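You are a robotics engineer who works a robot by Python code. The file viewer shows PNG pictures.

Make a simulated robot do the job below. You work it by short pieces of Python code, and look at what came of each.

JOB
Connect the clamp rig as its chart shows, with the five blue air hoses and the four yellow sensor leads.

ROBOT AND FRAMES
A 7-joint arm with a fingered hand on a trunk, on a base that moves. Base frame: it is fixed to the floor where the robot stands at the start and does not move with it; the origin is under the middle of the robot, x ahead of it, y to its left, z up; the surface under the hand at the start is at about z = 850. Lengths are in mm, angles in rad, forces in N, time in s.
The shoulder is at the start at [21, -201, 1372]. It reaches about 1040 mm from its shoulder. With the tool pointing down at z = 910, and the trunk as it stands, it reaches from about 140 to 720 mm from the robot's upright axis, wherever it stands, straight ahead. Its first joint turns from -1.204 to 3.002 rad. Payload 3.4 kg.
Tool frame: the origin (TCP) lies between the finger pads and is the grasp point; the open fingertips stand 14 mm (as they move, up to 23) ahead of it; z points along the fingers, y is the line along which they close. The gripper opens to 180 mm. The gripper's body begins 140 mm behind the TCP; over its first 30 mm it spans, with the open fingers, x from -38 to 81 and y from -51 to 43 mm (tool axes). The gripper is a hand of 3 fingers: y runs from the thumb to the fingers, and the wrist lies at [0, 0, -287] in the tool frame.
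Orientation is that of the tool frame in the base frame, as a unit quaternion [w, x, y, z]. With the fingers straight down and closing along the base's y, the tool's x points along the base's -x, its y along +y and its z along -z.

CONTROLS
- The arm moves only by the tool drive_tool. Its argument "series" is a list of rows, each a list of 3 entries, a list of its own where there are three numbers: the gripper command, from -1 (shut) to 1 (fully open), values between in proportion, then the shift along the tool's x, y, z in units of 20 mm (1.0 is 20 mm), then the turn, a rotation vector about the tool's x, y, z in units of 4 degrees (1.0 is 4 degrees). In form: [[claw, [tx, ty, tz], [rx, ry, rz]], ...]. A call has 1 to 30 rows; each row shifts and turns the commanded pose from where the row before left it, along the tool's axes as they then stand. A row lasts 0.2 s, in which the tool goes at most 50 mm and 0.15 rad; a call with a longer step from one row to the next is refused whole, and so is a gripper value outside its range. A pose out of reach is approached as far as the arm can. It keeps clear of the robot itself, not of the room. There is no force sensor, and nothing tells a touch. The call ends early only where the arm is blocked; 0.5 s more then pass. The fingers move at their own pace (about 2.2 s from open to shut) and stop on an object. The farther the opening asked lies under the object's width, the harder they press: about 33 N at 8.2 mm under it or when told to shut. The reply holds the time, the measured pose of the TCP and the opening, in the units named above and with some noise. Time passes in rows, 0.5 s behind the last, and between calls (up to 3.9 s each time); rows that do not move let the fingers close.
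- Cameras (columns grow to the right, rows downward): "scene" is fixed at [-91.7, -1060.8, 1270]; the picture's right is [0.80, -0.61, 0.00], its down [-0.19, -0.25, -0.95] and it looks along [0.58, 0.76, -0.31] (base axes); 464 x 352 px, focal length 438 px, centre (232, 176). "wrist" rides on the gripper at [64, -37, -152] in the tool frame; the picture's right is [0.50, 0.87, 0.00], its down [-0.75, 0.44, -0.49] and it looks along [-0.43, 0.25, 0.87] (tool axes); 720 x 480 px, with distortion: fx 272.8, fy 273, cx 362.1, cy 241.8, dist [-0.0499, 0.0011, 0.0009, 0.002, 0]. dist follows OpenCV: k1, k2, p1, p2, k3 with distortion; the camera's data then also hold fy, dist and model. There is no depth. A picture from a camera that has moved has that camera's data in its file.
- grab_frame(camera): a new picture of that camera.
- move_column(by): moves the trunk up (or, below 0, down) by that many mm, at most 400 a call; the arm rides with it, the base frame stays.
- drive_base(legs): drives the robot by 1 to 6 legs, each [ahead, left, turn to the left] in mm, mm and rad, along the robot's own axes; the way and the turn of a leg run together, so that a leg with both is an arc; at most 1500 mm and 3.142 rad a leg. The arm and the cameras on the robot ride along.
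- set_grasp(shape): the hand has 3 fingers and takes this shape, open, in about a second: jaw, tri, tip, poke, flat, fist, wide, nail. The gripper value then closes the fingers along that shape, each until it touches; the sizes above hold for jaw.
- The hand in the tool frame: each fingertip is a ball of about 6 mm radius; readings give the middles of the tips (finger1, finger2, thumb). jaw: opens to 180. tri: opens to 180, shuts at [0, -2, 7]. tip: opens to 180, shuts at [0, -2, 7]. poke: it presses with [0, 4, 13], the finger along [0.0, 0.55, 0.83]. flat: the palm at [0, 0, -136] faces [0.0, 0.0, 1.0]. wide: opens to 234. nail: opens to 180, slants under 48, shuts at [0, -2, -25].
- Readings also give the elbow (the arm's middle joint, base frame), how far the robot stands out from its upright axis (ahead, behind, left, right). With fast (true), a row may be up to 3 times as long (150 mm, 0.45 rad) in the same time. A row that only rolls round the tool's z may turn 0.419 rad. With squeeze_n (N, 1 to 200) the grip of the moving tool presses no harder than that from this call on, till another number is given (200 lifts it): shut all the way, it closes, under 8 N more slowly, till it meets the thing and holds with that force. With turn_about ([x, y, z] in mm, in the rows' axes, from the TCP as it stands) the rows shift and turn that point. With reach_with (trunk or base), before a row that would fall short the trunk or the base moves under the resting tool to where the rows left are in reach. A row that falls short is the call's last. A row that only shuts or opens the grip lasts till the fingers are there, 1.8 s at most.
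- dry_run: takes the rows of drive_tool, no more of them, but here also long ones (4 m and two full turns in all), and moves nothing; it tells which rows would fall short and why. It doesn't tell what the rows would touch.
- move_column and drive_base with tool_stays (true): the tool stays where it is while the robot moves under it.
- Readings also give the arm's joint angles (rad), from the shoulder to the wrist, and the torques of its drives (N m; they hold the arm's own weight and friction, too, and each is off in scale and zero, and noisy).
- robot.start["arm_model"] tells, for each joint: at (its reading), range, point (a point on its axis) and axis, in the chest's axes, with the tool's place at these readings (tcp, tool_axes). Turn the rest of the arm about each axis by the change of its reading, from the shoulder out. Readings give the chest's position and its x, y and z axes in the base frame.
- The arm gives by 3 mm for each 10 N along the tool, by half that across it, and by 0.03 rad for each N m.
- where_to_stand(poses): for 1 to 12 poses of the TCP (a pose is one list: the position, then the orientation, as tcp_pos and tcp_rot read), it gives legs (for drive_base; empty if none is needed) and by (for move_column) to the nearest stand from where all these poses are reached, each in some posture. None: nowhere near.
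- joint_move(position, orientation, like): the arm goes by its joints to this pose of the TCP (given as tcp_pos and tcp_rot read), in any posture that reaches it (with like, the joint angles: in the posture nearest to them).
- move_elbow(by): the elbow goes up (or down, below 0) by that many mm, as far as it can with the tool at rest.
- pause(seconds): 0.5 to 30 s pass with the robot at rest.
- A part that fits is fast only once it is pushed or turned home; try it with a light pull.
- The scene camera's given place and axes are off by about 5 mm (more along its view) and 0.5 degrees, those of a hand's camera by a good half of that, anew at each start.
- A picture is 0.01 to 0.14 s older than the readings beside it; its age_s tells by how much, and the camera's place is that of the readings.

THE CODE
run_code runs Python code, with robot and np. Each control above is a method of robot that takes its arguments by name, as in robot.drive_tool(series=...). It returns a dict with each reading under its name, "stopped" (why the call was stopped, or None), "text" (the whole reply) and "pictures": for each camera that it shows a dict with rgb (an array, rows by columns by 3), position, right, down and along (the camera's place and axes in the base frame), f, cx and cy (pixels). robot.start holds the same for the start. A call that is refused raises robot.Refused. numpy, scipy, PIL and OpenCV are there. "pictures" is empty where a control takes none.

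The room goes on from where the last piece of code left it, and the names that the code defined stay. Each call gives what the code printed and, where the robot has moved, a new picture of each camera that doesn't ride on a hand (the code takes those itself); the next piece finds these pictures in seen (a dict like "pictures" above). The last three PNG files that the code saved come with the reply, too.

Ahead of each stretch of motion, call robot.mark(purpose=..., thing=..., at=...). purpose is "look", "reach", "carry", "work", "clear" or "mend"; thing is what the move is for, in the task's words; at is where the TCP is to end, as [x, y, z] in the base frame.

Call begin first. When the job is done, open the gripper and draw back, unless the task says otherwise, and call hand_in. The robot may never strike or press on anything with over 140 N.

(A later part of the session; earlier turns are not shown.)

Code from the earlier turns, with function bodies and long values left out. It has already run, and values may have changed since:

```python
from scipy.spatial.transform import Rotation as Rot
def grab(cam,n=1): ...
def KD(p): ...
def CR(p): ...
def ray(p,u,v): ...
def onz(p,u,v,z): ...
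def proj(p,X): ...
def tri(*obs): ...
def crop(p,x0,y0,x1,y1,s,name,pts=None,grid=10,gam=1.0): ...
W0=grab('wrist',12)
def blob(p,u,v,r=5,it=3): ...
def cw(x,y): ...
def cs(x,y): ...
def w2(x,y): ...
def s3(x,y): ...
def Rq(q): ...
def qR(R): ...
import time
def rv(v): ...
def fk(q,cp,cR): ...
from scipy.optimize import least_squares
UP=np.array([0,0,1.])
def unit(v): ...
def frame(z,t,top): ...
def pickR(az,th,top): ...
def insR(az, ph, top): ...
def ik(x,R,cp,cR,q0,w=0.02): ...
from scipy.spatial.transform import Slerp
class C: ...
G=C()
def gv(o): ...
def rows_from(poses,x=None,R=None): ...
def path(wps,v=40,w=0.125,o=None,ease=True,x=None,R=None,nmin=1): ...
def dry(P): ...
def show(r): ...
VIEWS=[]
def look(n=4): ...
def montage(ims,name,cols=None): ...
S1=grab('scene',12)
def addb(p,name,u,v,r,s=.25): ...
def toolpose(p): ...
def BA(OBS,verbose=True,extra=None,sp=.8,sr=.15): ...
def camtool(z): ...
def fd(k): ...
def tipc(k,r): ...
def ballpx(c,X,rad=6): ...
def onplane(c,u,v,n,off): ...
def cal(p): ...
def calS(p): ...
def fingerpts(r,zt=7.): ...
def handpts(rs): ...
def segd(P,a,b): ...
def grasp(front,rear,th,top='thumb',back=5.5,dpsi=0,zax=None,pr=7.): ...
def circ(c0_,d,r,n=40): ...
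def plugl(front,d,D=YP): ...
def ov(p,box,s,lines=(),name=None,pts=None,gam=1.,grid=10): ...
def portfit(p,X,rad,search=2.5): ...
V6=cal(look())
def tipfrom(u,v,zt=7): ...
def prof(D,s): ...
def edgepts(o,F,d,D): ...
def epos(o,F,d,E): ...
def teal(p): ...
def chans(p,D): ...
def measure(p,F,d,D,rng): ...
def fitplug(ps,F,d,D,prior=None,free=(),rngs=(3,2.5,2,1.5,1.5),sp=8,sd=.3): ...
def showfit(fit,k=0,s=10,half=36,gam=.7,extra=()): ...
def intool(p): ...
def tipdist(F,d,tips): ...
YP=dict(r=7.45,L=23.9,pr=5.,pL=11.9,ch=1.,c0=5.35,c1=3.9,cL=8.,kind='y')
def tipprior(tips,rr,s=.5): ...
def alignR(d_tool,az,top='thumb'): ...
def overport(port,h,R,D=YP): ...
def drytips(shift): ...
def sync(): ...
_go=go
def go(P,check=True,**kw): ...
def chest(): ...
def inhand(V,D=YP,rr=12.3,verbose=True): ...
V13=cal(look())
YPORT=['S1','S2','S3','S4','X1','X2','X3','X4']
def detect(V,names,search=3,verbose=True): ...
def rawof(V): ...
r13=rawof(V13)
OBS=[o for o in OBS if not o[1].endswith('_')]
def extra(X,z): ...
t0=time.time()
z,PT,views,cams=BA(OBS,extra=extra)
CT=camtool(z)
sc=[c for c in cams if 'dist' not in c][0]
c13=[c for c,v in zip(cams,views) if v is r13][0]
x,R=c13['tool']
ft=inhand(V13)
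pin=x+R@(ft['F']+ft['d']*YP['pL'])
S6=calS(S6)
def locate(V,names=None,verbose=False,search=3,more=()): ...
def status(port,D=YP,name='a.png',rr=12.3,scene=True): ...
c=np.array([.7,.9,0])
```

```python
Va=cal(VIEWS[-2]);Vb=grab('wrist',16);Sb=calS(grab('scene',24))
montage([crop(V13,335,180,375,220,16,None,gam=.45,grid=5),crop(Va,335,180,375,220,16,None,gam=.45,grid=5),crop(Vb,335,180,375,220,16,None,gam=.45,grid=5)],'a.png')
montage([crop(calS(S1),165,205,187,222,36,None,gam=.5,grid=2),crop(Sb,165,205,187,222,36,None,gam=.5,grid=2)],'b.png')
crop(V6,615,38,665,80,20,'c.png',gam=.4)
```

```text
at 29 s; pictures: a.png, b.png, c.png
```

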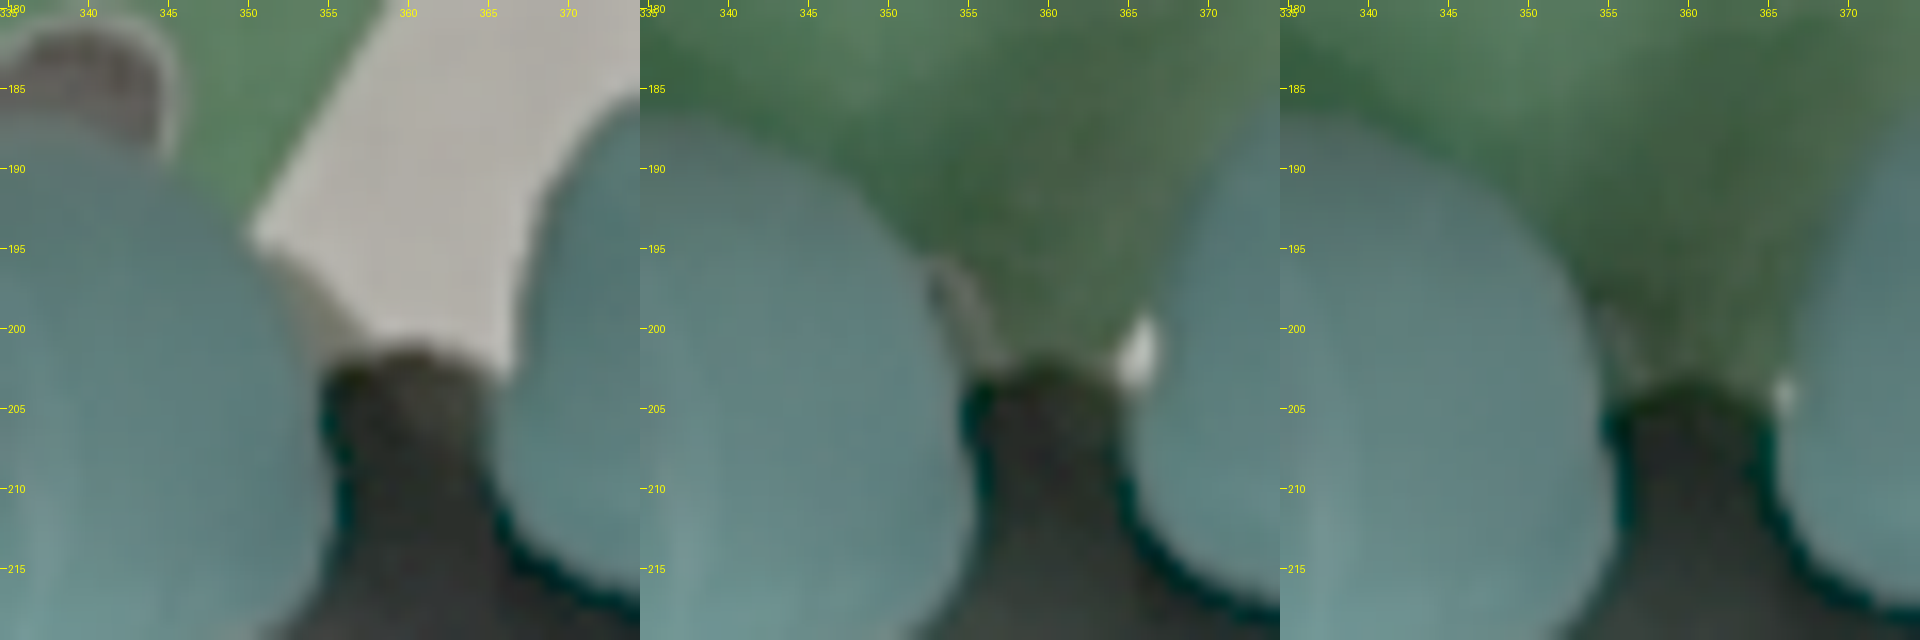

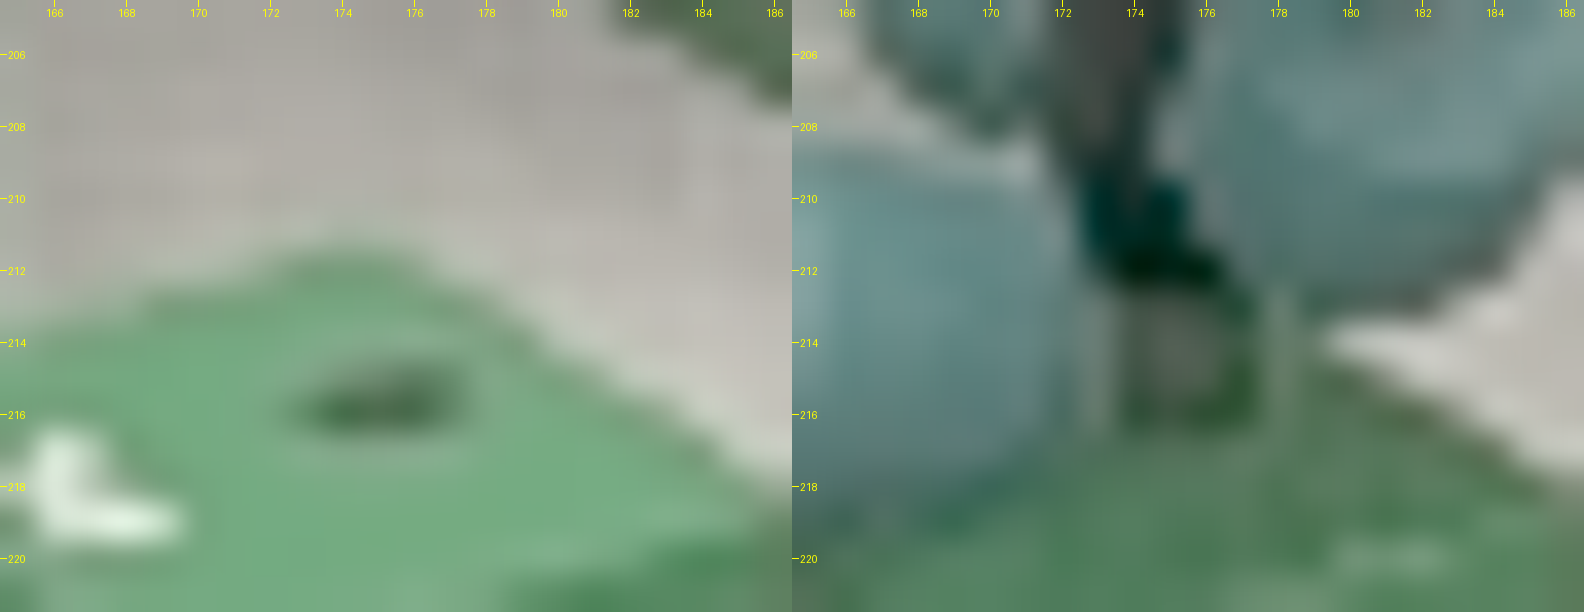

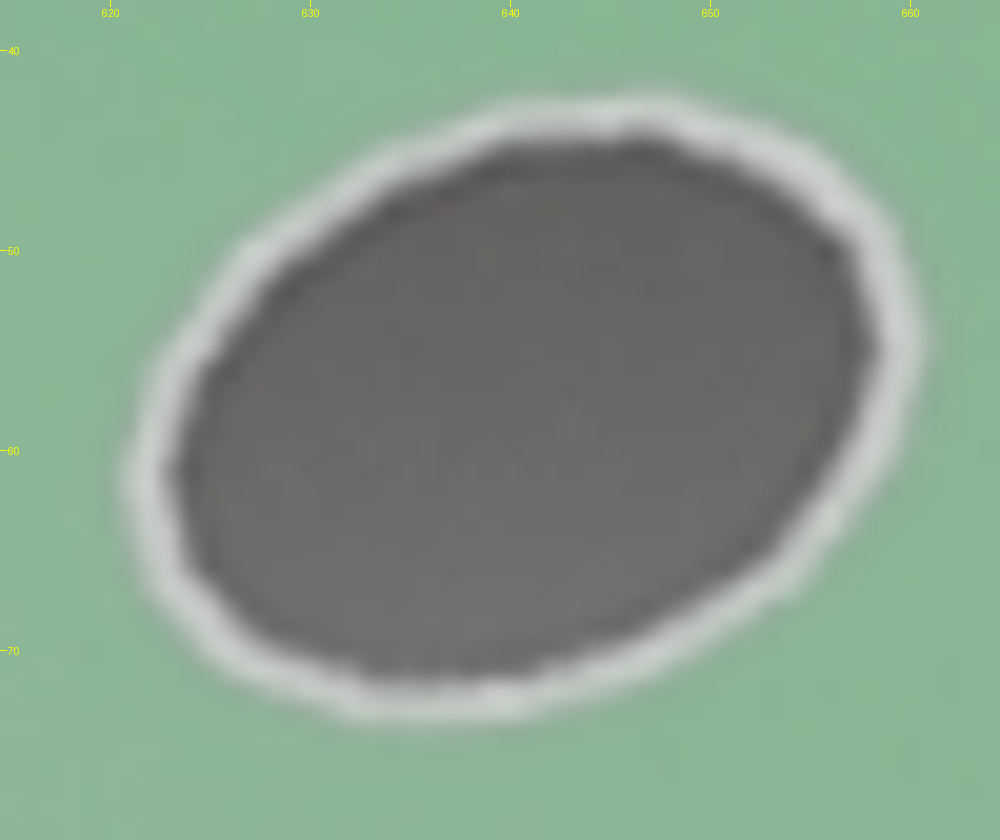

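```python
G.F,G.d=G.ft['F'],G.ft['d']
c=np.array([-1.0,-.7,0])
go([(G.x+c,G.R,0.),(G.x+c,G.R,0.),(G.x+c-UP*1.5,G.R,0.),(G.x+c-UP*3,G.R,0.)],squeeze_n=8)
status('S4');print(G.last['joint torques'])
```

```text
t 29.8 stop None tcp [ 317.8 -290.7  912.6] err [-1.6   2.19  2.81] rot err [0.17 0.08 0.22] open 12.4
  tips [[10.5, 5.8, 6.8], [-12.5, 7.1, 7.3], [-0.4, -6.0, 5.9]] q [0.866, 1.433, -2.215, 2.344, -0.494, -0.93, 1.906]
locate ['S3', 'S2', 'S1', 'X2', 'X1', 'CI', 'B2', 'A2', 'B1'] rms px 0.15 tool-cmd [-1.67  1.24  2.33] [0.07 0.09 0.07]
F [-1.32  1.1  17.72] d [-0.02 -0.59  0.81] tilt 36.0 sd [0.33 0.37 0.74 0.01 0.02] rms 0.22 [39] [-11.82 -11.74  -5.41] [11.89 11.48 12.72]
pin-port [ 0.74 -0.35 -6.6 ] dir [-0.01 -0.   -1.  ]
[2.29, 7.99, 1.27, 5.08, -0.12, 0.25, -0.01]
at 30 s; pictures: scene, a.png
```

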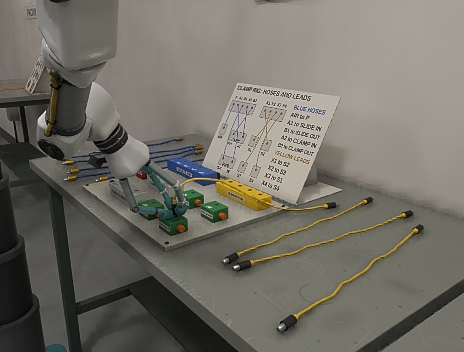

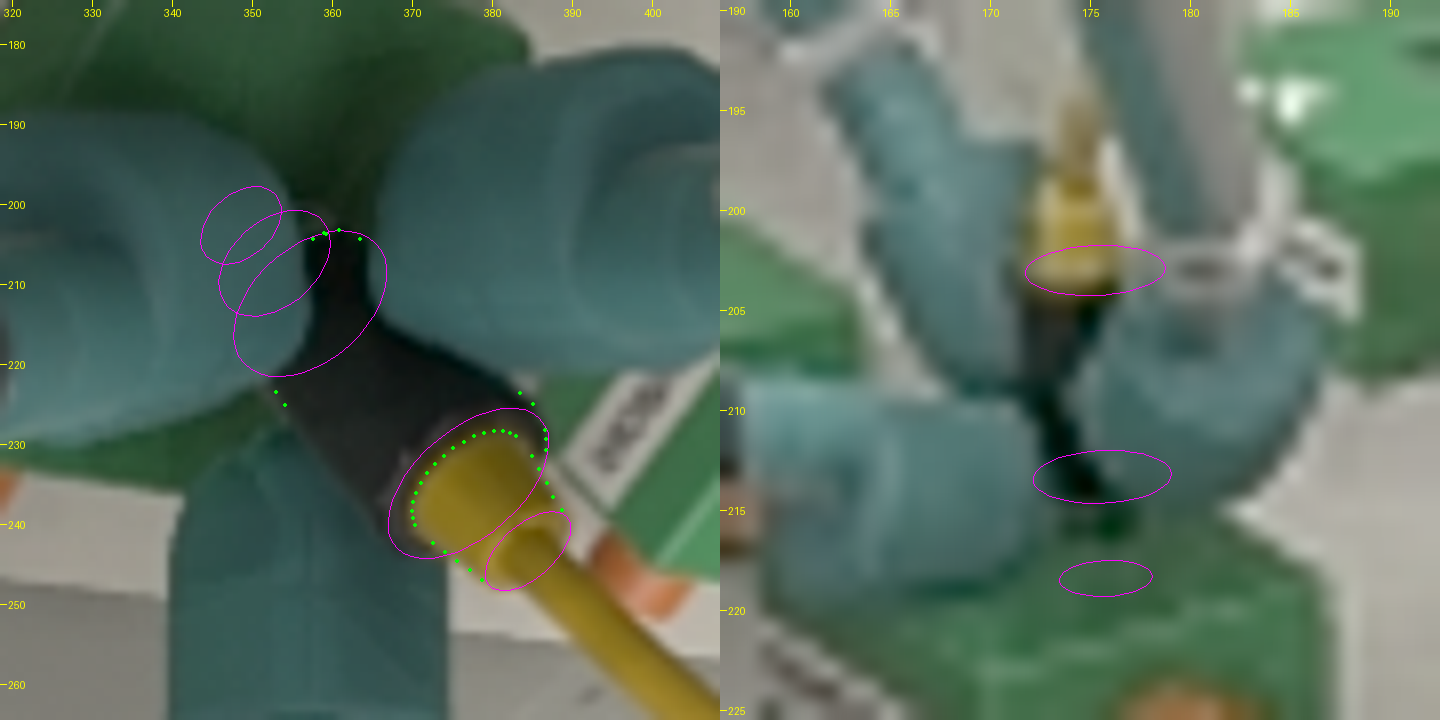

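```python
G.F,G.d=G.ft['F'],G.ft['d']
c=np.array([.3,-.8,0])
go([(G.x+c-UP*h,G.R,0.) for h in(2.5,5,7.5)])
status('S4');print(G.last['joint torques'])
```

```text
t 30.9 stop None tcp [ 318.4 -292.5  906.8] err [-1.3   1.19  4.51] rot err [ 0.12 -0.17  0.12] open 12.8
  tips [[10.3, 7.7, 5.9], [-12.5, 7.1, 7.3], [0.4, -4.7, 4.9]] q [0.859, 1.424, -2.211, 2.327, -0.506, -0.923, 1.922]
locate ['S3', 'S2', 'S1', 'X2', 'X1', 'CI', 'B2', 'A2', 'B1'] rms px 0.13 tool-cmd [-1.79  1.62  5.19] [ 0.13 -0.13  0.09]
F [-0.77  3.15 15.23] d [-0.   -0.62  0.79] tilt 38.0 sd [0.34 0.33 0.65 0.02 0.02] rms 0.16 [37] [-10.17  -8.67  -3.31] [11.27 11.87 12.6 ]
pin-port [ 0.77 -0.04 -7.97] dir [-0.04  0.01 -1.  ]
[1.91, 8.03, 0.79, 3.21, 0.57, 0.32, -0.04]
at 31 s; pictures: scene, a.png
```

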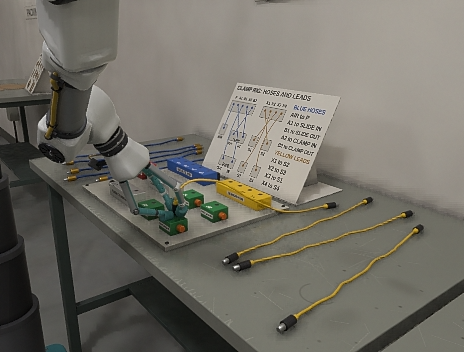

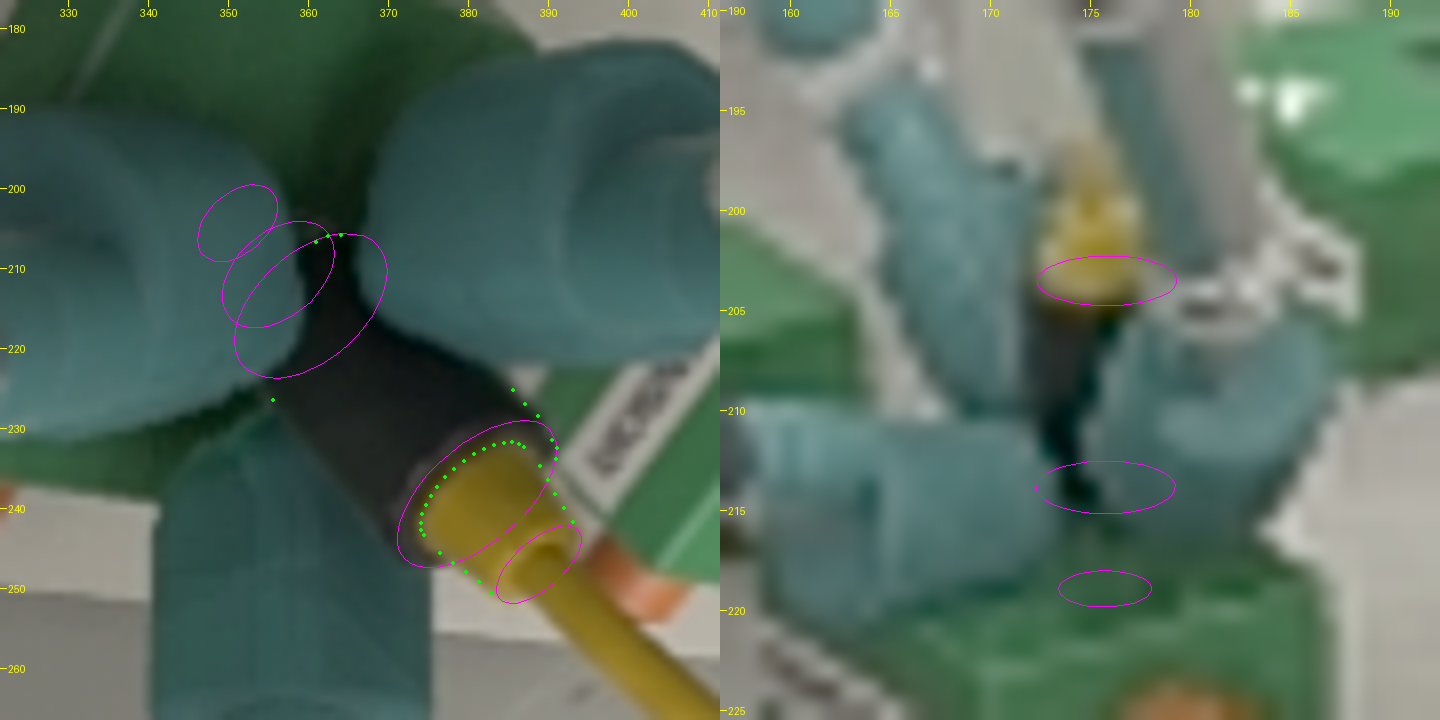

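```python
def upR(az,top='thumb'): return alignR(np.array([0,0,1.]),az,top)
Ru=upR(183);off=np.array([-1.3,-.5,1.2]);Xu=PT['S4']+UP*(4+17+7)-off
P=[(G.x+UP*3,G.R,26.)]
P+=path([(Xu,Ru)],v=10,w=.12,o=26,x=P[0][0])
go(P,squeeze_n=200)
V=locate(cal(look()));x,R=V['tool']
ft=fitplug([V],PT['S4']+UP*4,-UP,YP,prior=lambda F,d:(F+d*(F[2]-PT['S4'][2])-PT['S4'])[:2]/.3);print(ft['F']-PT['S4'],ft['d'],ft['sd'],ft['rms'],ft['n'],x-PT['S4'])
S=calS(grab('scene',8));u=proj(S,PT['S4'])[0]
montage([showfit(ft,s=8,half=45),ov(S,(u[0]-18,u[1]-26,u[0]+18,u[1]+10),20,plugl(ft['F'],ft['d'],YP),gam=.6,grid=5)],'a.png')
```

```text
t 33.3 stop None tcp [ 330.2 -290.6  919.8] err [0.87 0.63 0.03] rot err [-0.09  0.4   0.16] open 25.3
  tips [[17.5, 10.5, 6.1], [-17.1, 10.1, 8.3], [0.1, -18.7, 6.6]] q [1.246, 1.278, -2.007, 2.388, 0.922, -1.169, 1.215]
locate ['S3', 'S2', 'S1', 'X3', 'X2', 'X1', 'CI'] rms px 0.05 tool-cmd [-0.79  0.98  0.75] [-0.04  0.42  0.06]
[ 0.46 -0.4   5.41] [-0.03 -0.01 -1.  ] [0.19 0.39 1.03 0.01 0.01] 0.3381615780926795 [83] [ 0.51  1.48 27.55]
at 33 s; pictures: scene, a.png
```

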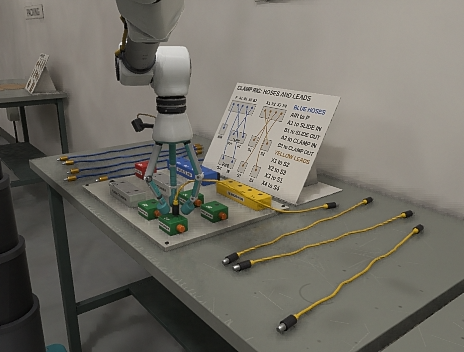

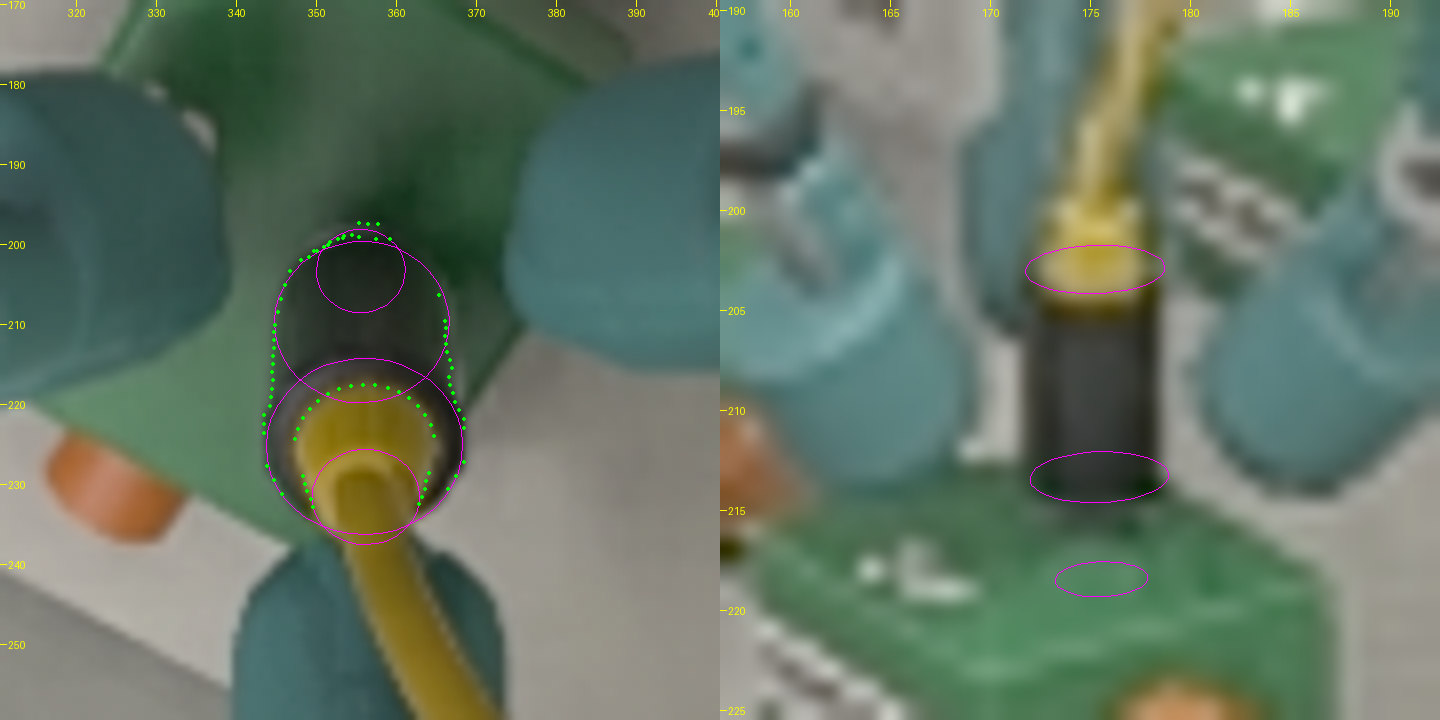

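```python
def seat(port,D=YP,name='a.png',h0=2.):
    V=locate(cal(look()));x,R=V['tool']
    S=calS(grab('scene',8));u=proj(S,PT[port])[0]
    ft=fitplug([V],PT[port]+UP*h0,-UP,D,prior=lambda F,d:np.r_[(F+d*(F[2]-PT[port][2])-PT[port])[:2]/.15,d[:2]/.02]);print('front-port',ft['F']-PT[port],ft['d'],ft['sd'],round(ft['rms'],2),ft['n'],'tcp-port',x-PT[port])
    montage([showfit(ft,s=8,half=45),ov(S,(u[0]-18,u[1]-26,u[0]+18,u[1]+10),20,plugl(PT[port],-UP,D)[:2],gam=.6,grid=5)],name);return V,ft
X1=G.x+[-.3,-1.5,1.]
go([(X1,G.R,26.),(X1,G.R,0.)],squeeze_n=25)
print(G.last['joint torques'])
go([(X1-UP*h,G.R,0.) for h in(3,6,9,11)])
print(G.last['joint torques'])
seat('S4');
```

```text
t 34.5 stop None tcp [ 329.  -292.2  920.9] err [-0.03  0.53  0.13] rot err [-0.09  0.4   0.16] open 12.4
  tips [[9.2, 6.2, 7.1], [-10.2, 6.0, 7.1], [0.4, -10.3, 5.9]] q [1.246, 1.285, -2.007, 2.389, 0.922, -1.169, 1.211]
[9.97, 4.34, 6.56, 4.43, -0.91, 0.02, -0.12]
t 35.7 stop None tcp [ 328.7 -290.6  917. ] err [-0.33  2.13  7.23] rot err [-0.16 -0.    0.24] open 15.0
  tips [[10.3, 6.1, 5.7], [-10.5, 6.2, 5.6], [0.4, -9.2, 5.2]] q [1.237, 1.278, -2.005, 2.379, 0.913, -1.162, 1.211]
[5.53, 2.45, 2.89, 1.16, -0.38, 0.93, -0.07]
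locate ['S3', 'S1', 'X4', 'X3', 'X2', 'X1', 'CI'] rms px 0.04 tool-cmd [-0.54  1.32  8.7 ] [-0.15  0.12  0.13]
front-port [0.42 0.18 6.44] [-0.07 -0.03 -1.  ] [0.12 0.16 0.63 0.01 0.01] 0.26 [41] tcp-port [ 0.46  0.32 25.5 ]
at 36 s; pictures: scene, a.png
```

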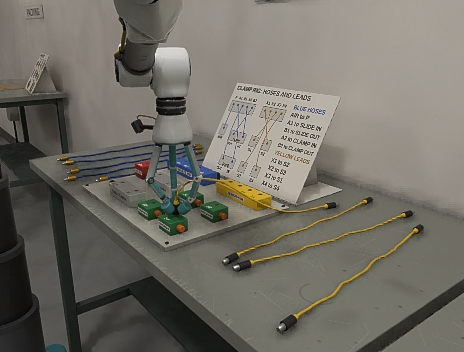

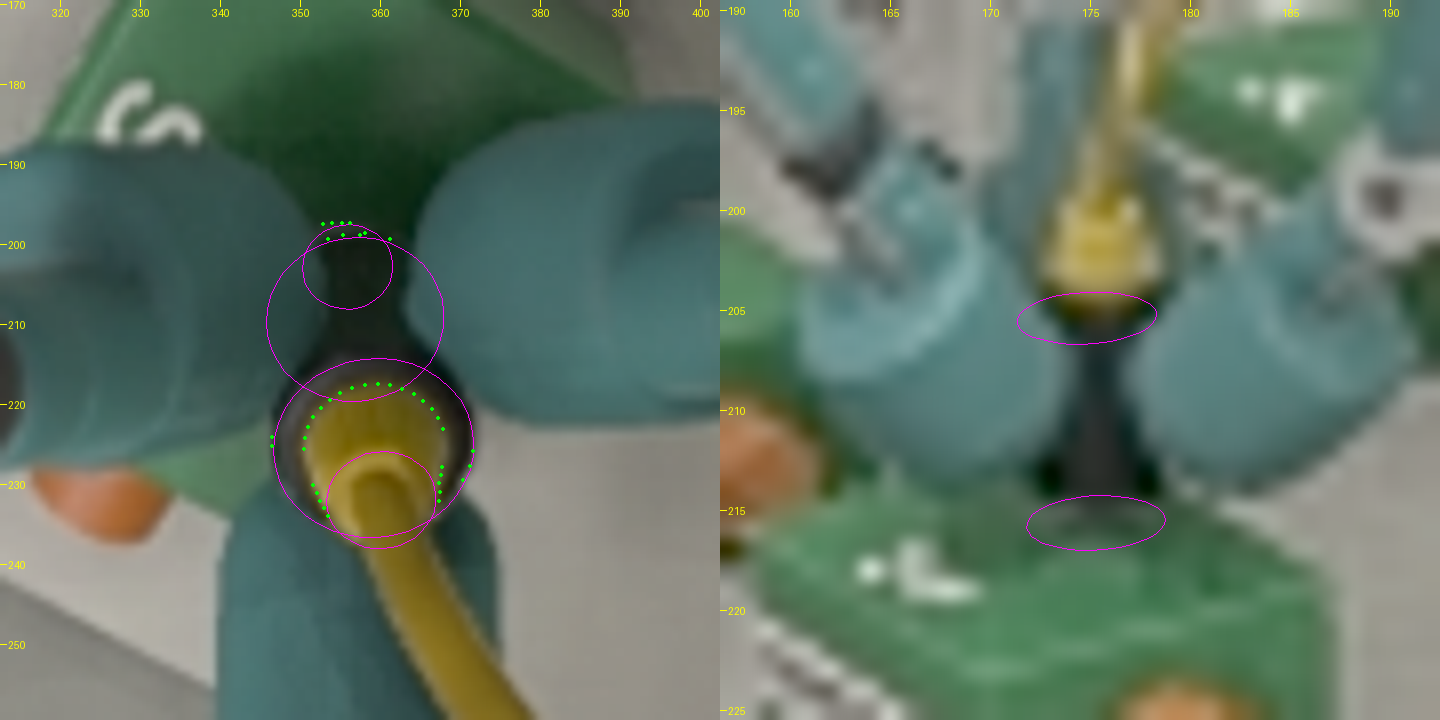

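```python
c=np.array([-2.2,-.8,0])
go([(G.x+c*.5,G.R,0.),(G.x+c,G.R,0.)]);print(G.last['joint torques'])
seat('S4');
```

```text
t 36.6 stop None tcp [ 328.3 -290.8  916.7] err [1.47 2.73 6.93] rot err [-0.08 -0.08  0.24] open 15.0
  tips [[10.3, 6.1, 5.7], [-10.5, 6.2, 5.6], [0.4, -9.2, 5.2]] q [1.236, 1.279, -2.005, 2.381, 0.908, -1.161, 1.211]
[4.7, 3.28, 1.56, 1.8, -0.06, 0.48, -0.09]
locate ['S3', 'S1', 'X4', 'X3', 'X2', 'X1', 'CI'] rms px 0.04 tool-cmd [0.91 1.61 6.22] [-0.03  0.06  0.12]
front-port [0.16 0.01 2.52] [-0.06 -0.   -1.  ] [0.14 0.14 1.03 0.02 0.01] 0.21 [29] tcp-port [-0.29 -0.19 23.02]
at 37 s; pictures: scene, a.png
```

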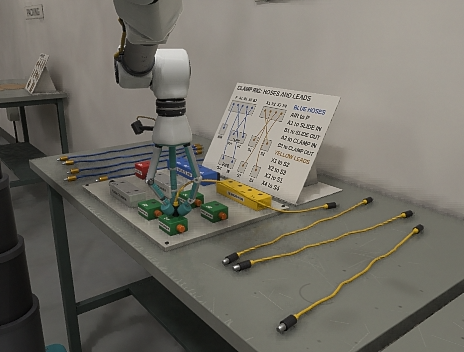

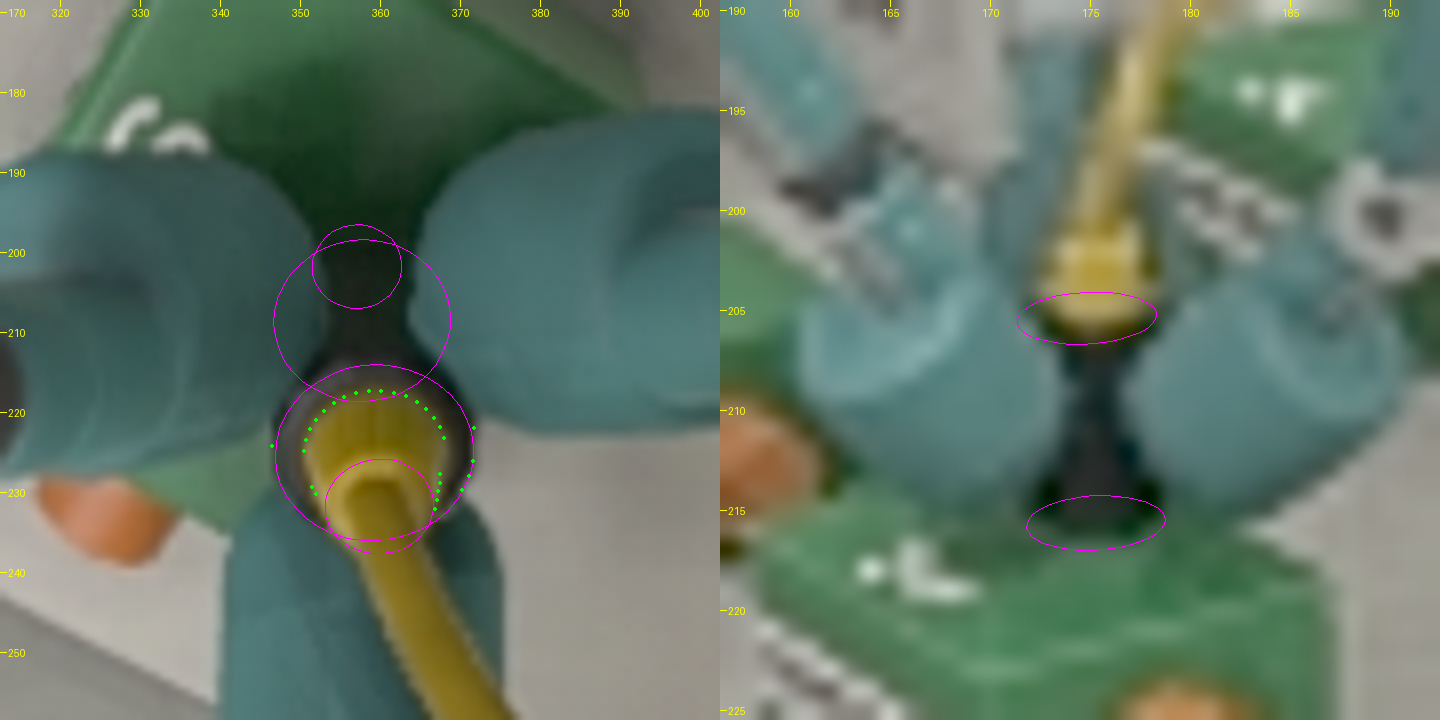

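```python
Rr=rv(np.radians([0,-2.5,0]))@G.R
go([(G.x+[0,0,-1],Slerp([0,1],Rot.from_matrix([G.R,Rr]))(.5).as_matrix(),0.),(G.x+[.3,0,-3],Rr,0.)]);print(G.last['joint torques'])
seat('S4',h0=1);
```

```text
t 37.7 stop None tcp [ 328.2 -292.   913. ] err [1.07 1.53 6.23] rot err [-0.01 -0.34  0.32] open 14.9
  tips [[10.3, 6.1, 5.7], [-10.5, 6.2, 5.6], [0.4, -9.2, 5.2]] q [1.203, 1.299, -2.018, 2.396, 0.812, -1.134, 1.246]
[5.92, 2.88, 2.81, 2.02, -0.37, 0.28, -0.09]
locate ['S3', 'S1', 'X4', 'X3', 'X2', 'X1', 'CI'] rms px 0.04 tool-cmd [-0.17  1.67  7.65] [-0.1  -0.05  0.22]
front-port [0.04 0.06 2.92] [-0.01 -0.03 -1.  ] [0.14 0.15 0.9  0.01 0.01] 0.19 [35] tcp-port [-1.07 -0.13 21.45]
at 38 s; pictures: scene, a.png
```

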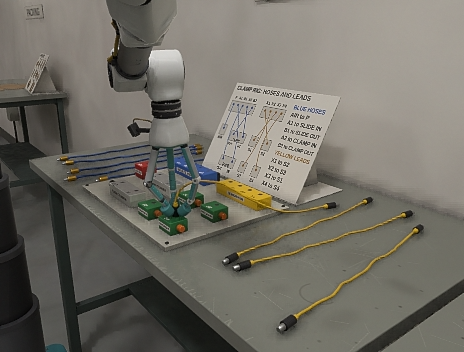

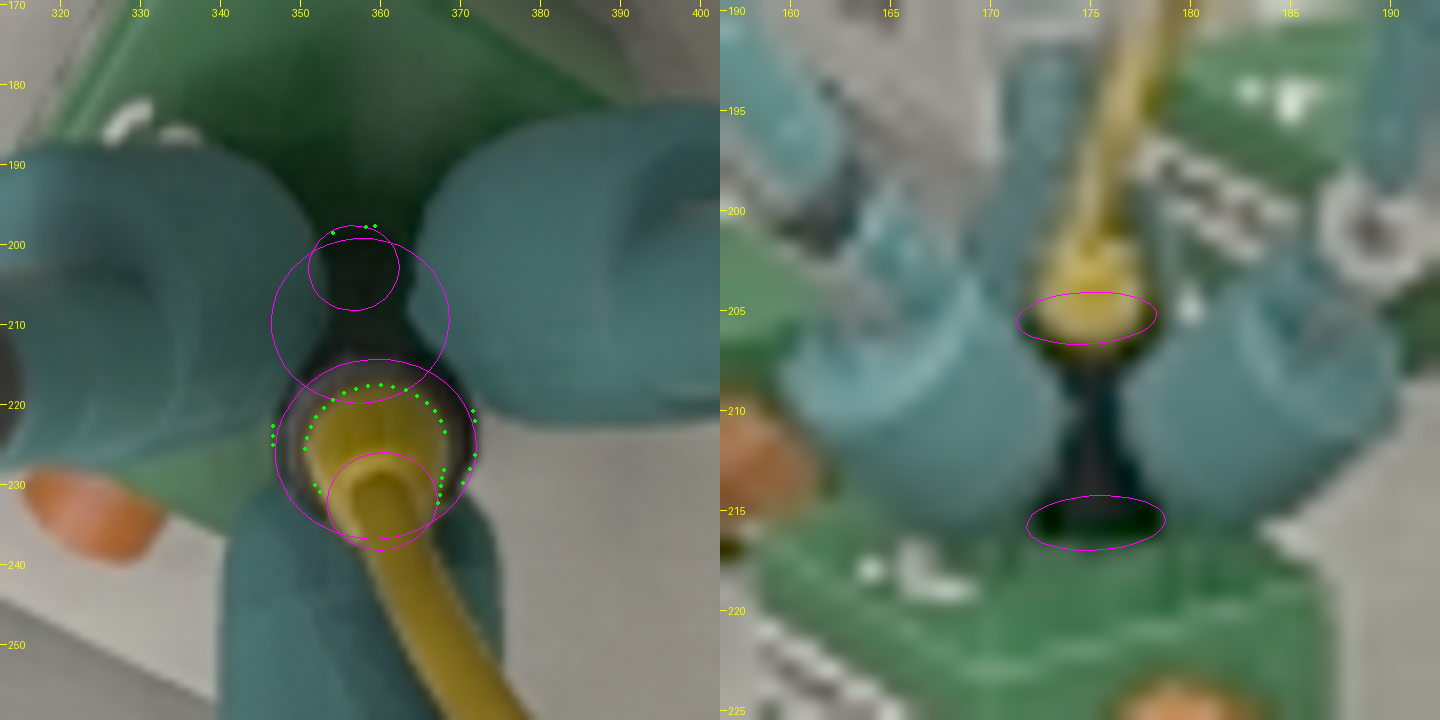

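```python
go([(G.x+[0,-.5,-1.5],G.R,0.),(G.x+[0,-.8,-3],G.R,0.)]);print(G.last['joint torques'])
seat('S4',h0=1,name='a.png');zc=G.x[2]
go([(G.x+UP*h,G.R,0.) for h in(5,10,12.5)]);print(G.last['joint torques'])
seat('S4',h0=1,name='b.png');
```

```text
t 38.3 stop None tcp [ 328.  -292.1  912.6] err [0.87 2.23 8.83] rot err [ 0.07 -0.42  0.33] open 15.0
  tips [[10.3, 6.1, 5.7], [-10.5, 6.2, 5.6], [0.4, -9.2, 5.2]] q [1.199, 1.3, -2.018, 2.396, 0.808, -1.131, 1.244]
RESYNC time_s: 38.3
tcp_pos: [328.0, -292.1, 912.6]
tcp_rot: [0.018, 0.686, 0.727, 0.018]
opening: 15.0
shape: jaw
fingertips: [[10.3, 6.1, 5.7], [-10.5, 6.2, 5.6], [0.4, -9.2, 5.2]]
joint angles: [1.199, 1.3, -2.018, 2.396, 0.808, -1.131, 1.244]
joint torques: [4.45, 3.71, 1.51, 0.18, -0.06, 0.27, -0.14]
elbow: [138.2, -564.3, 1365.7]
joints allow a turn about the tool's z of: [1.745, -4.363]
trunk trav
[4.45, 3.71, 1.51, 0.18, -0.06, 0.27, -0.14]
locate ['S3', 'S1', 'X4', 'X3', 'X2', 'X1', 'CI'] rms px 0.05 tool-cmd [-0.2   2.07 10.17] [-0.03 -0.22  0.25]
front-port [-0.01  0.05  2.95] [ 0.   -0.03 -1.  ] [0.14 0.16 0.81 0.01 0.01] 0.24 [39] tcp-port [-1.25 -0.16 20.76]
t 39.1 stop None tcp [ 328.9 -292.4  914.1] err [ 1.91  1.56 -1.96] rot err [0.06 0.05 0.33] open 14.3
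  tips [[10.3, 6.1, 5.7], [-8.8, 6.5, 6.0], [0.4, -9.2, 5.2]] q [1.203, 1.306, -2.012, 2.403, 0.819, -1.14, 1.241]
[10.64, 6.4, 7.24, 4.93, -1.03, -0.89, -0.13]
locate ['S3', 'S1', 'X4', 'X3', 'X2', 'X1', 'CI'] rms px 0.04 tool-cmd [-0.43  1.34 -0.52] [0.05 0.2  0.18]
front-port [-0.01 -0.06  2.01] [-0.  0. -1.] [0.14 0.16 0.9  0.01 0.01] 0.19 [32] tcp-port [-1.47 -0.89 22.57]
at 39 s; pictures: scene, a.png, b.png
```

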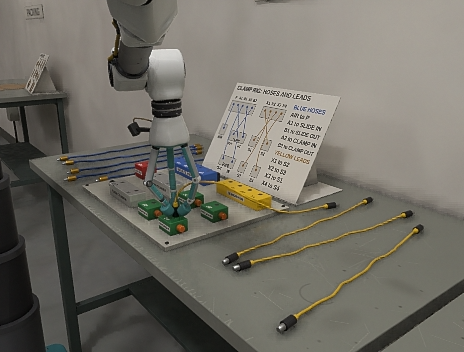

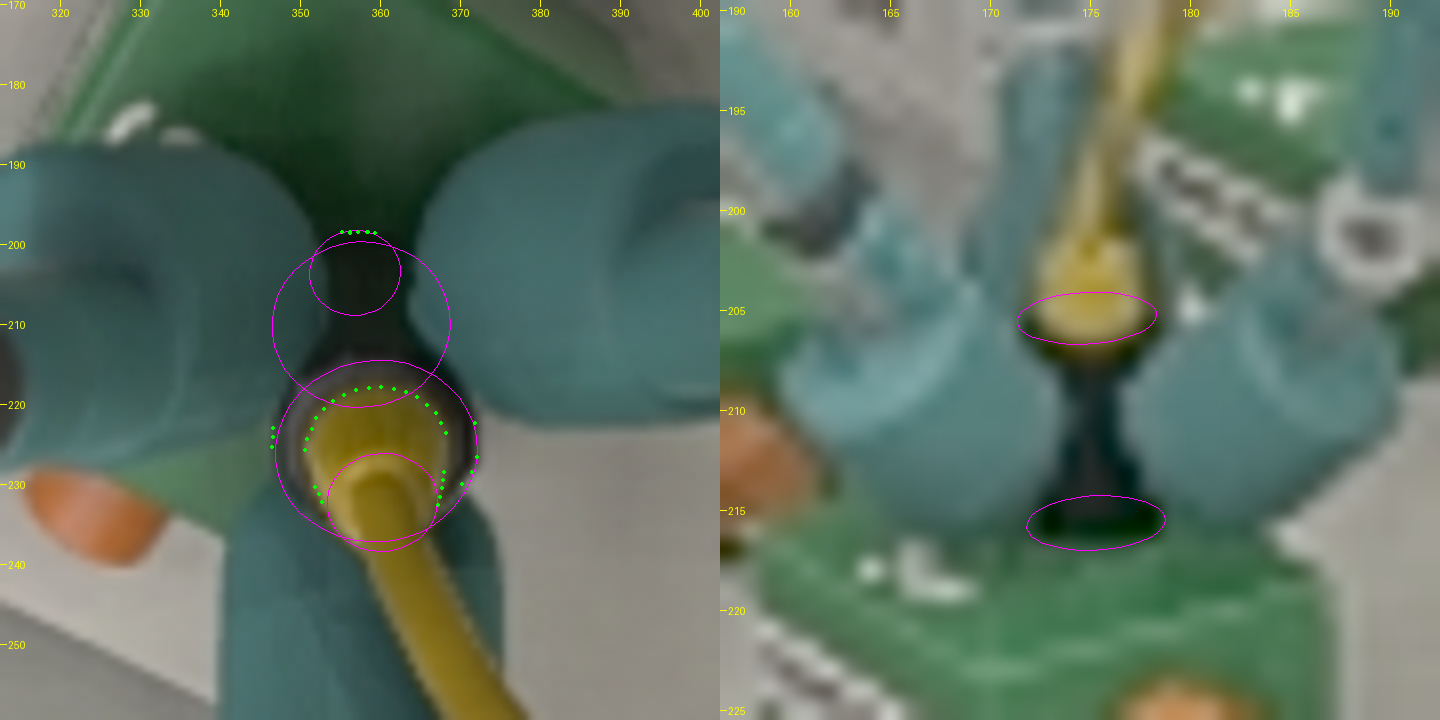

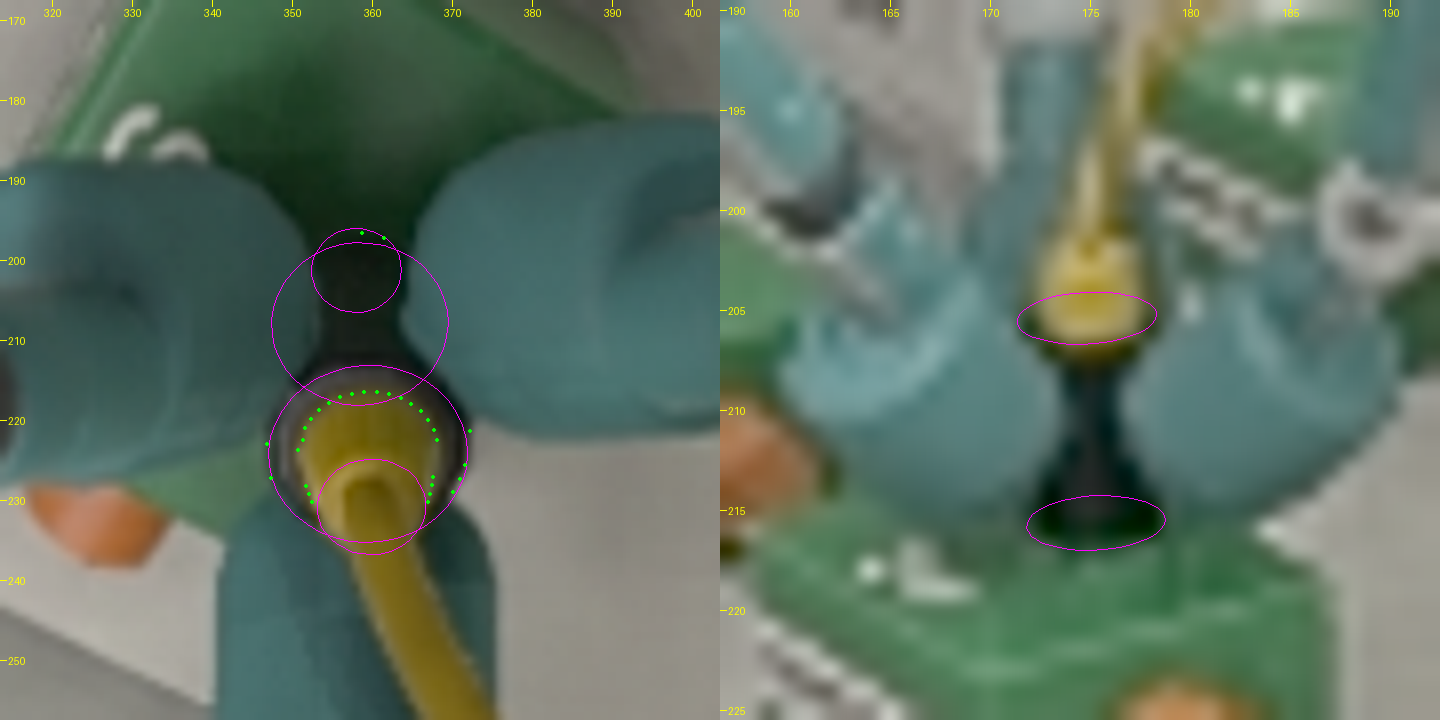

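```python
def go(P,check=True,**kw):
    if check and 'reach_with' not in kw:
        t=dry(P)
        if not t.startswith('every row'): raise RuntimeError(t)
    r=_go(P,**kw)
    if r['stopped'] or 'out of reach' in r['text'] or np.linalg.norm(np.array(r['tcp_pos'])-G.x)>16:
        print('RESYNC',r['text'][:600]);G.x,G.R,_=sync()
    return r
go([(G.x+[0,.5,2.2],G.R,0.)]);print(G.last['joint torques'])
seat('S4',h0=1,name='b.png');
```

```text
t 39.9 stop None tcp [ 327.4 -293.   916.6] err [ 0.41  0.46 -1.66] rot err [0.14 0.14 0.17] open 13.7
  tips [[10.3, 6.1, 5.7], [-8.5, 6.2, 6.9], [0.4, -9.2, 5.2]] q [1.203, 1.307, -2.011, 2.407, 0.82, -1.143, 1.241]
[11.61, 5.61, 8.06, 6.15, -1.08, -0.86, -0.06]
locate ['S3', 'S1', 'X4', 'X3', 'X2', 'X1', 'CI'] rms px 0.04 tool-cmd [-0.51  0.56 -1.52] [0.04 0.31 0.17]
front-port [-0.04 -0.08  4.08] [ 0.01  0.   -1.  ] [0.14 0.17 0.89 0.01 0.01] 0.19 [34] tcp-port [-1.55 -1.17 23.77]
at 40 s; pictures: scene, b.png
```

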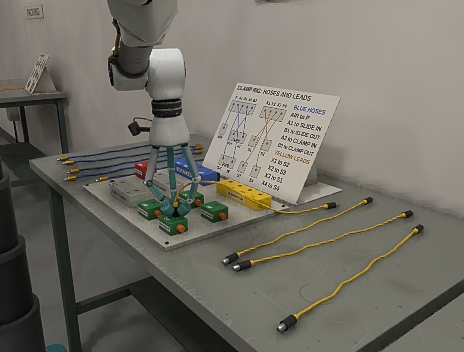

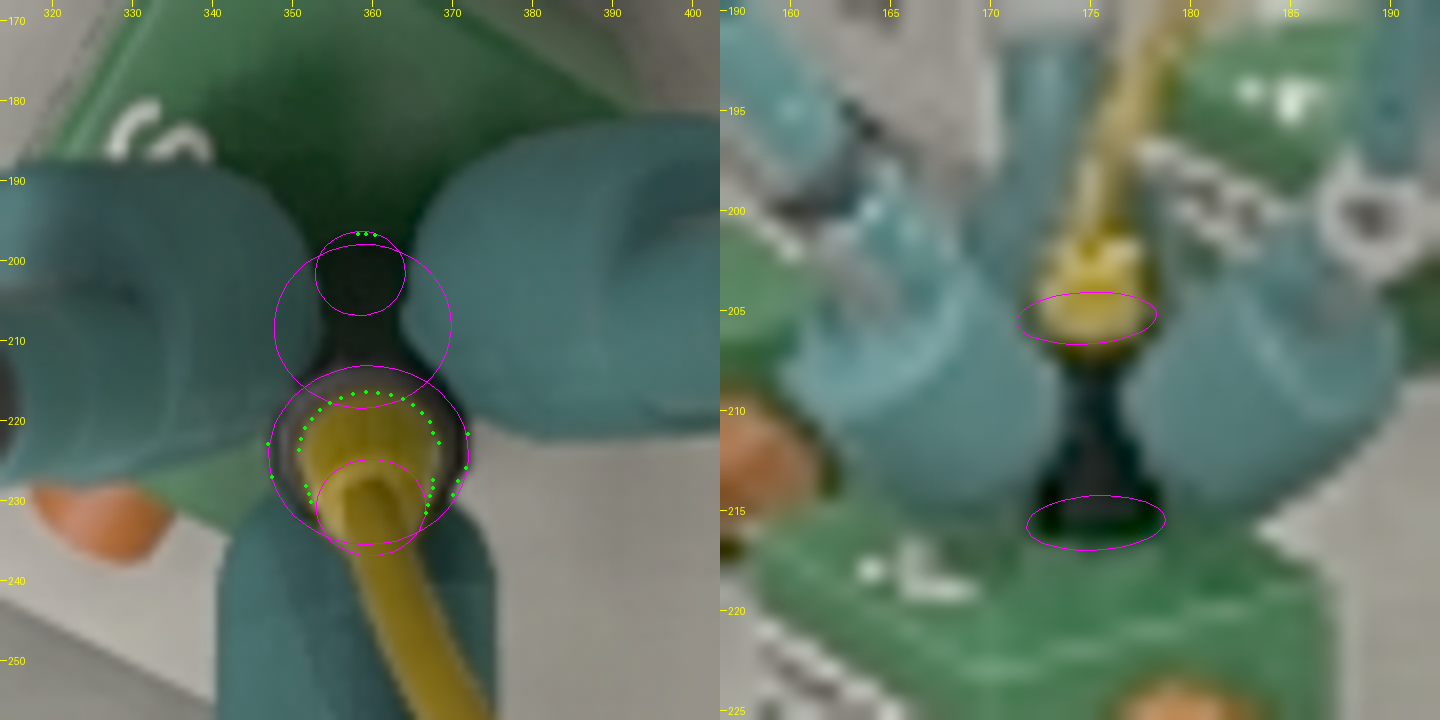

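```python
for v in VIEWS[-7:]:
    V=locate(cal(v));x,R=V['tool']
    ft=fitplug([V],PT['S4']+UP*1.5,-UP,YP,prior=lambda F,d:np.r_[(F+d*(F[2]-PT['S4'][2])-PT['S4'])[:2]/.5,d[:2]/.05])
    rear=ft['F']-ft['d']*YP['L'];u=proj(V,rear)[0];r_=ray(V,*u);o=V['position']
    Q=tri((V,*u))[0] if False else None
    t=((PT['S4']-o)[:2]@r_[:2])/(r_[:2]@r_[:2]);Q=o+r_*t
    print('   px',u,'rear if upright',Q-PT['S4'],'tcp',x-PT['S4'])
Sb=calS(grab('scene',30));ov(Sb,(165,196,187,222),36,plugl(PT['S4'],-UP,YP)[:2]+[circ(PT['S4']+UP*32,UP,3.9)],'a.png',gam=.5,grid=2);
```

```text
locate ['S3', 'S2', 'S1', 'X3', 'X2', 'X1', 'CI'] rms px 0.05 tool-cmd [-0.79  0.98  0.75] [-0.04  0.42  0.06]
   px [356.06 225.53] rear if upright [ 0.79  0.46 30.69] tcp [ 0.51  1.48 27.55]
locate ['S3', 'S1', 'X4', 'X3', 'X2', 'X1', 'CI'] rms px 0.04 tool-cmd [-0.54  1.32  8.7 ] [-0.15  0.12  0.13]
   px [359.24 225.75] rear if upright [ 1.82  1.15 30.84] tcp [ 0.46  0.32 25.5 ]
locate ['S3', 'S1', 'X4', 'X3', 'X2', 'X1', 'CI'] rms px 0.04 tool-cmd [0.91 1.61 6.22] [-0.03  0.06  0.12]
   px [359.35 225.35] rear if upright [ 1.1   0.7  27.91] tcp [-0.29 -0.19 23.02]
locate ['S3', 'S1', 'X4', 'X3', 'X2', 'X1', 'CI'] rms px 0.04 tool-cmd [-0.17  1.67  7.65] [-0.1  -0.05  0.22]
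   px [359.48 225.87] rear if upright [ 0.47  0.36 26.  ] tcp [-1.07 -0.13 21.45]
locate ['S3', 'S1', 'X4', 'X3', 'X2', 'X1', 'CI'] rms px 0.05 tool-cmd [-0.2   2.07 10.17] [-0.03 -0.22  0.25]
   px [359.53 226.15] rear if upright [ 0.35  0.27 25.52] tcp [-1.25 -0.16 20.76]
locate ['S3', 'S1', 'X4', 'X3', 'X2', 'X1', 'CI'] rms px 0.04 tool-cmd [-0.43  1.34 -0.52] [0.05 0.2  0.18]
   px [359.52 224.53] rear if upright [-0.07 -0.06 26.14] tcp [-1.47 -0.89 22.57]
locate ['S3', 'S1', 'X4', 'X3', 'X2', 'X1', 'CI'] rms px 0.04 tool-cmd [-0.51  0.56 -1.52] [0.04 0.31 0.17]
   px [359.59 224.62] rear if upright [-0.22 -0.17 27.82] tcp [-1.55 -1.17 23.77]
at 40 s; pictures: a.png
```

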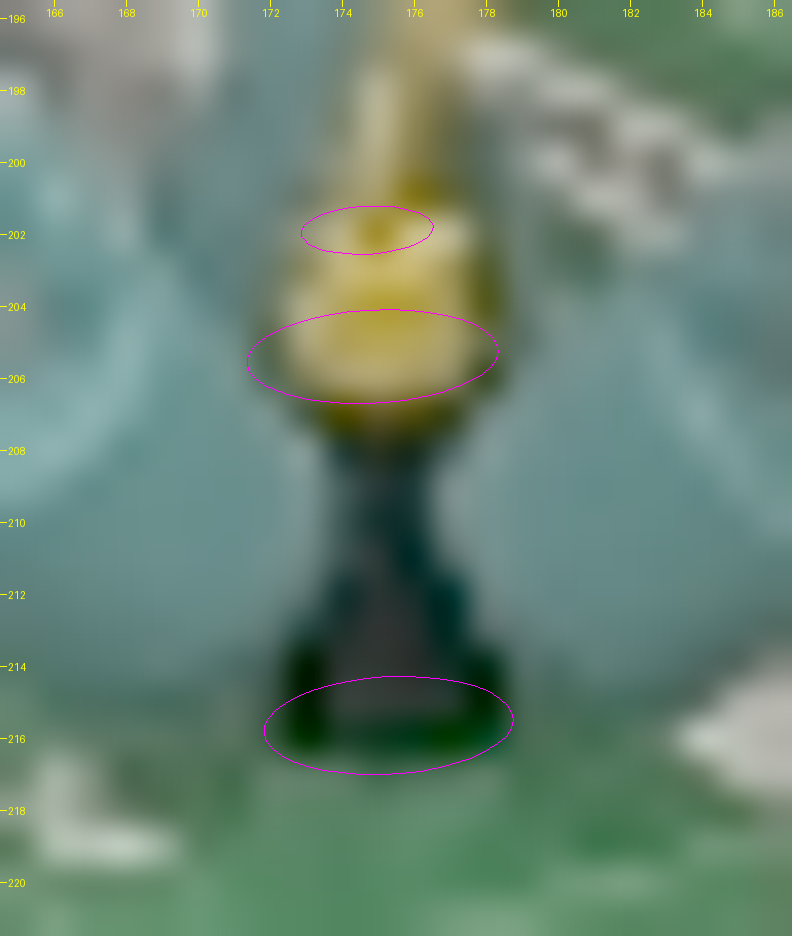

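```python
go([(G.x+[0,0,1.5],G.R,0.),(G.x+[0,0,3],G.R,0.)]);print(G.last['joint torques'])
V=locate(cal(look()));print(V['tool'][0]-PT['S4'])
Sc=calS(grab('scene',30))
montage([ov(s,(165,196,187,222),30,plugl(PT['S4'],-UP,YP)[:2]+[circ(PT['S4']+UP*32,UP,3.9)],gam=.5,grid=2) for s in(Sb,Sc)],'a.png')
```

```text
t 40.8 stop None tcp [ 328.4 -292.7  921.7] err [1.41 0.76 0.44] rot err [0.07 0.05 0.17] open 13.8
  tips [[10.3, 6.1, 5.7], [-9.9, 6.8, 6.7], [0.4, -9.2, 5.2]] q [1.211, 1.314, -2.004, 2.417, 0.831, -1.152, 1.237]
[10.33, 5.41, 6.66, 5.04, -0.86, -0.62, -0.1]
locate ['S3', 'S1', 'X4', 'X3', 'X2', 'X1', 'CI'] rms px 0.03 tool-cmd [-0.04  0.38  1.76] [-0.01  0.18  0.11]
[-1.09 -1.34 30.05]
at 41 s; pictures: scene, a.png
```

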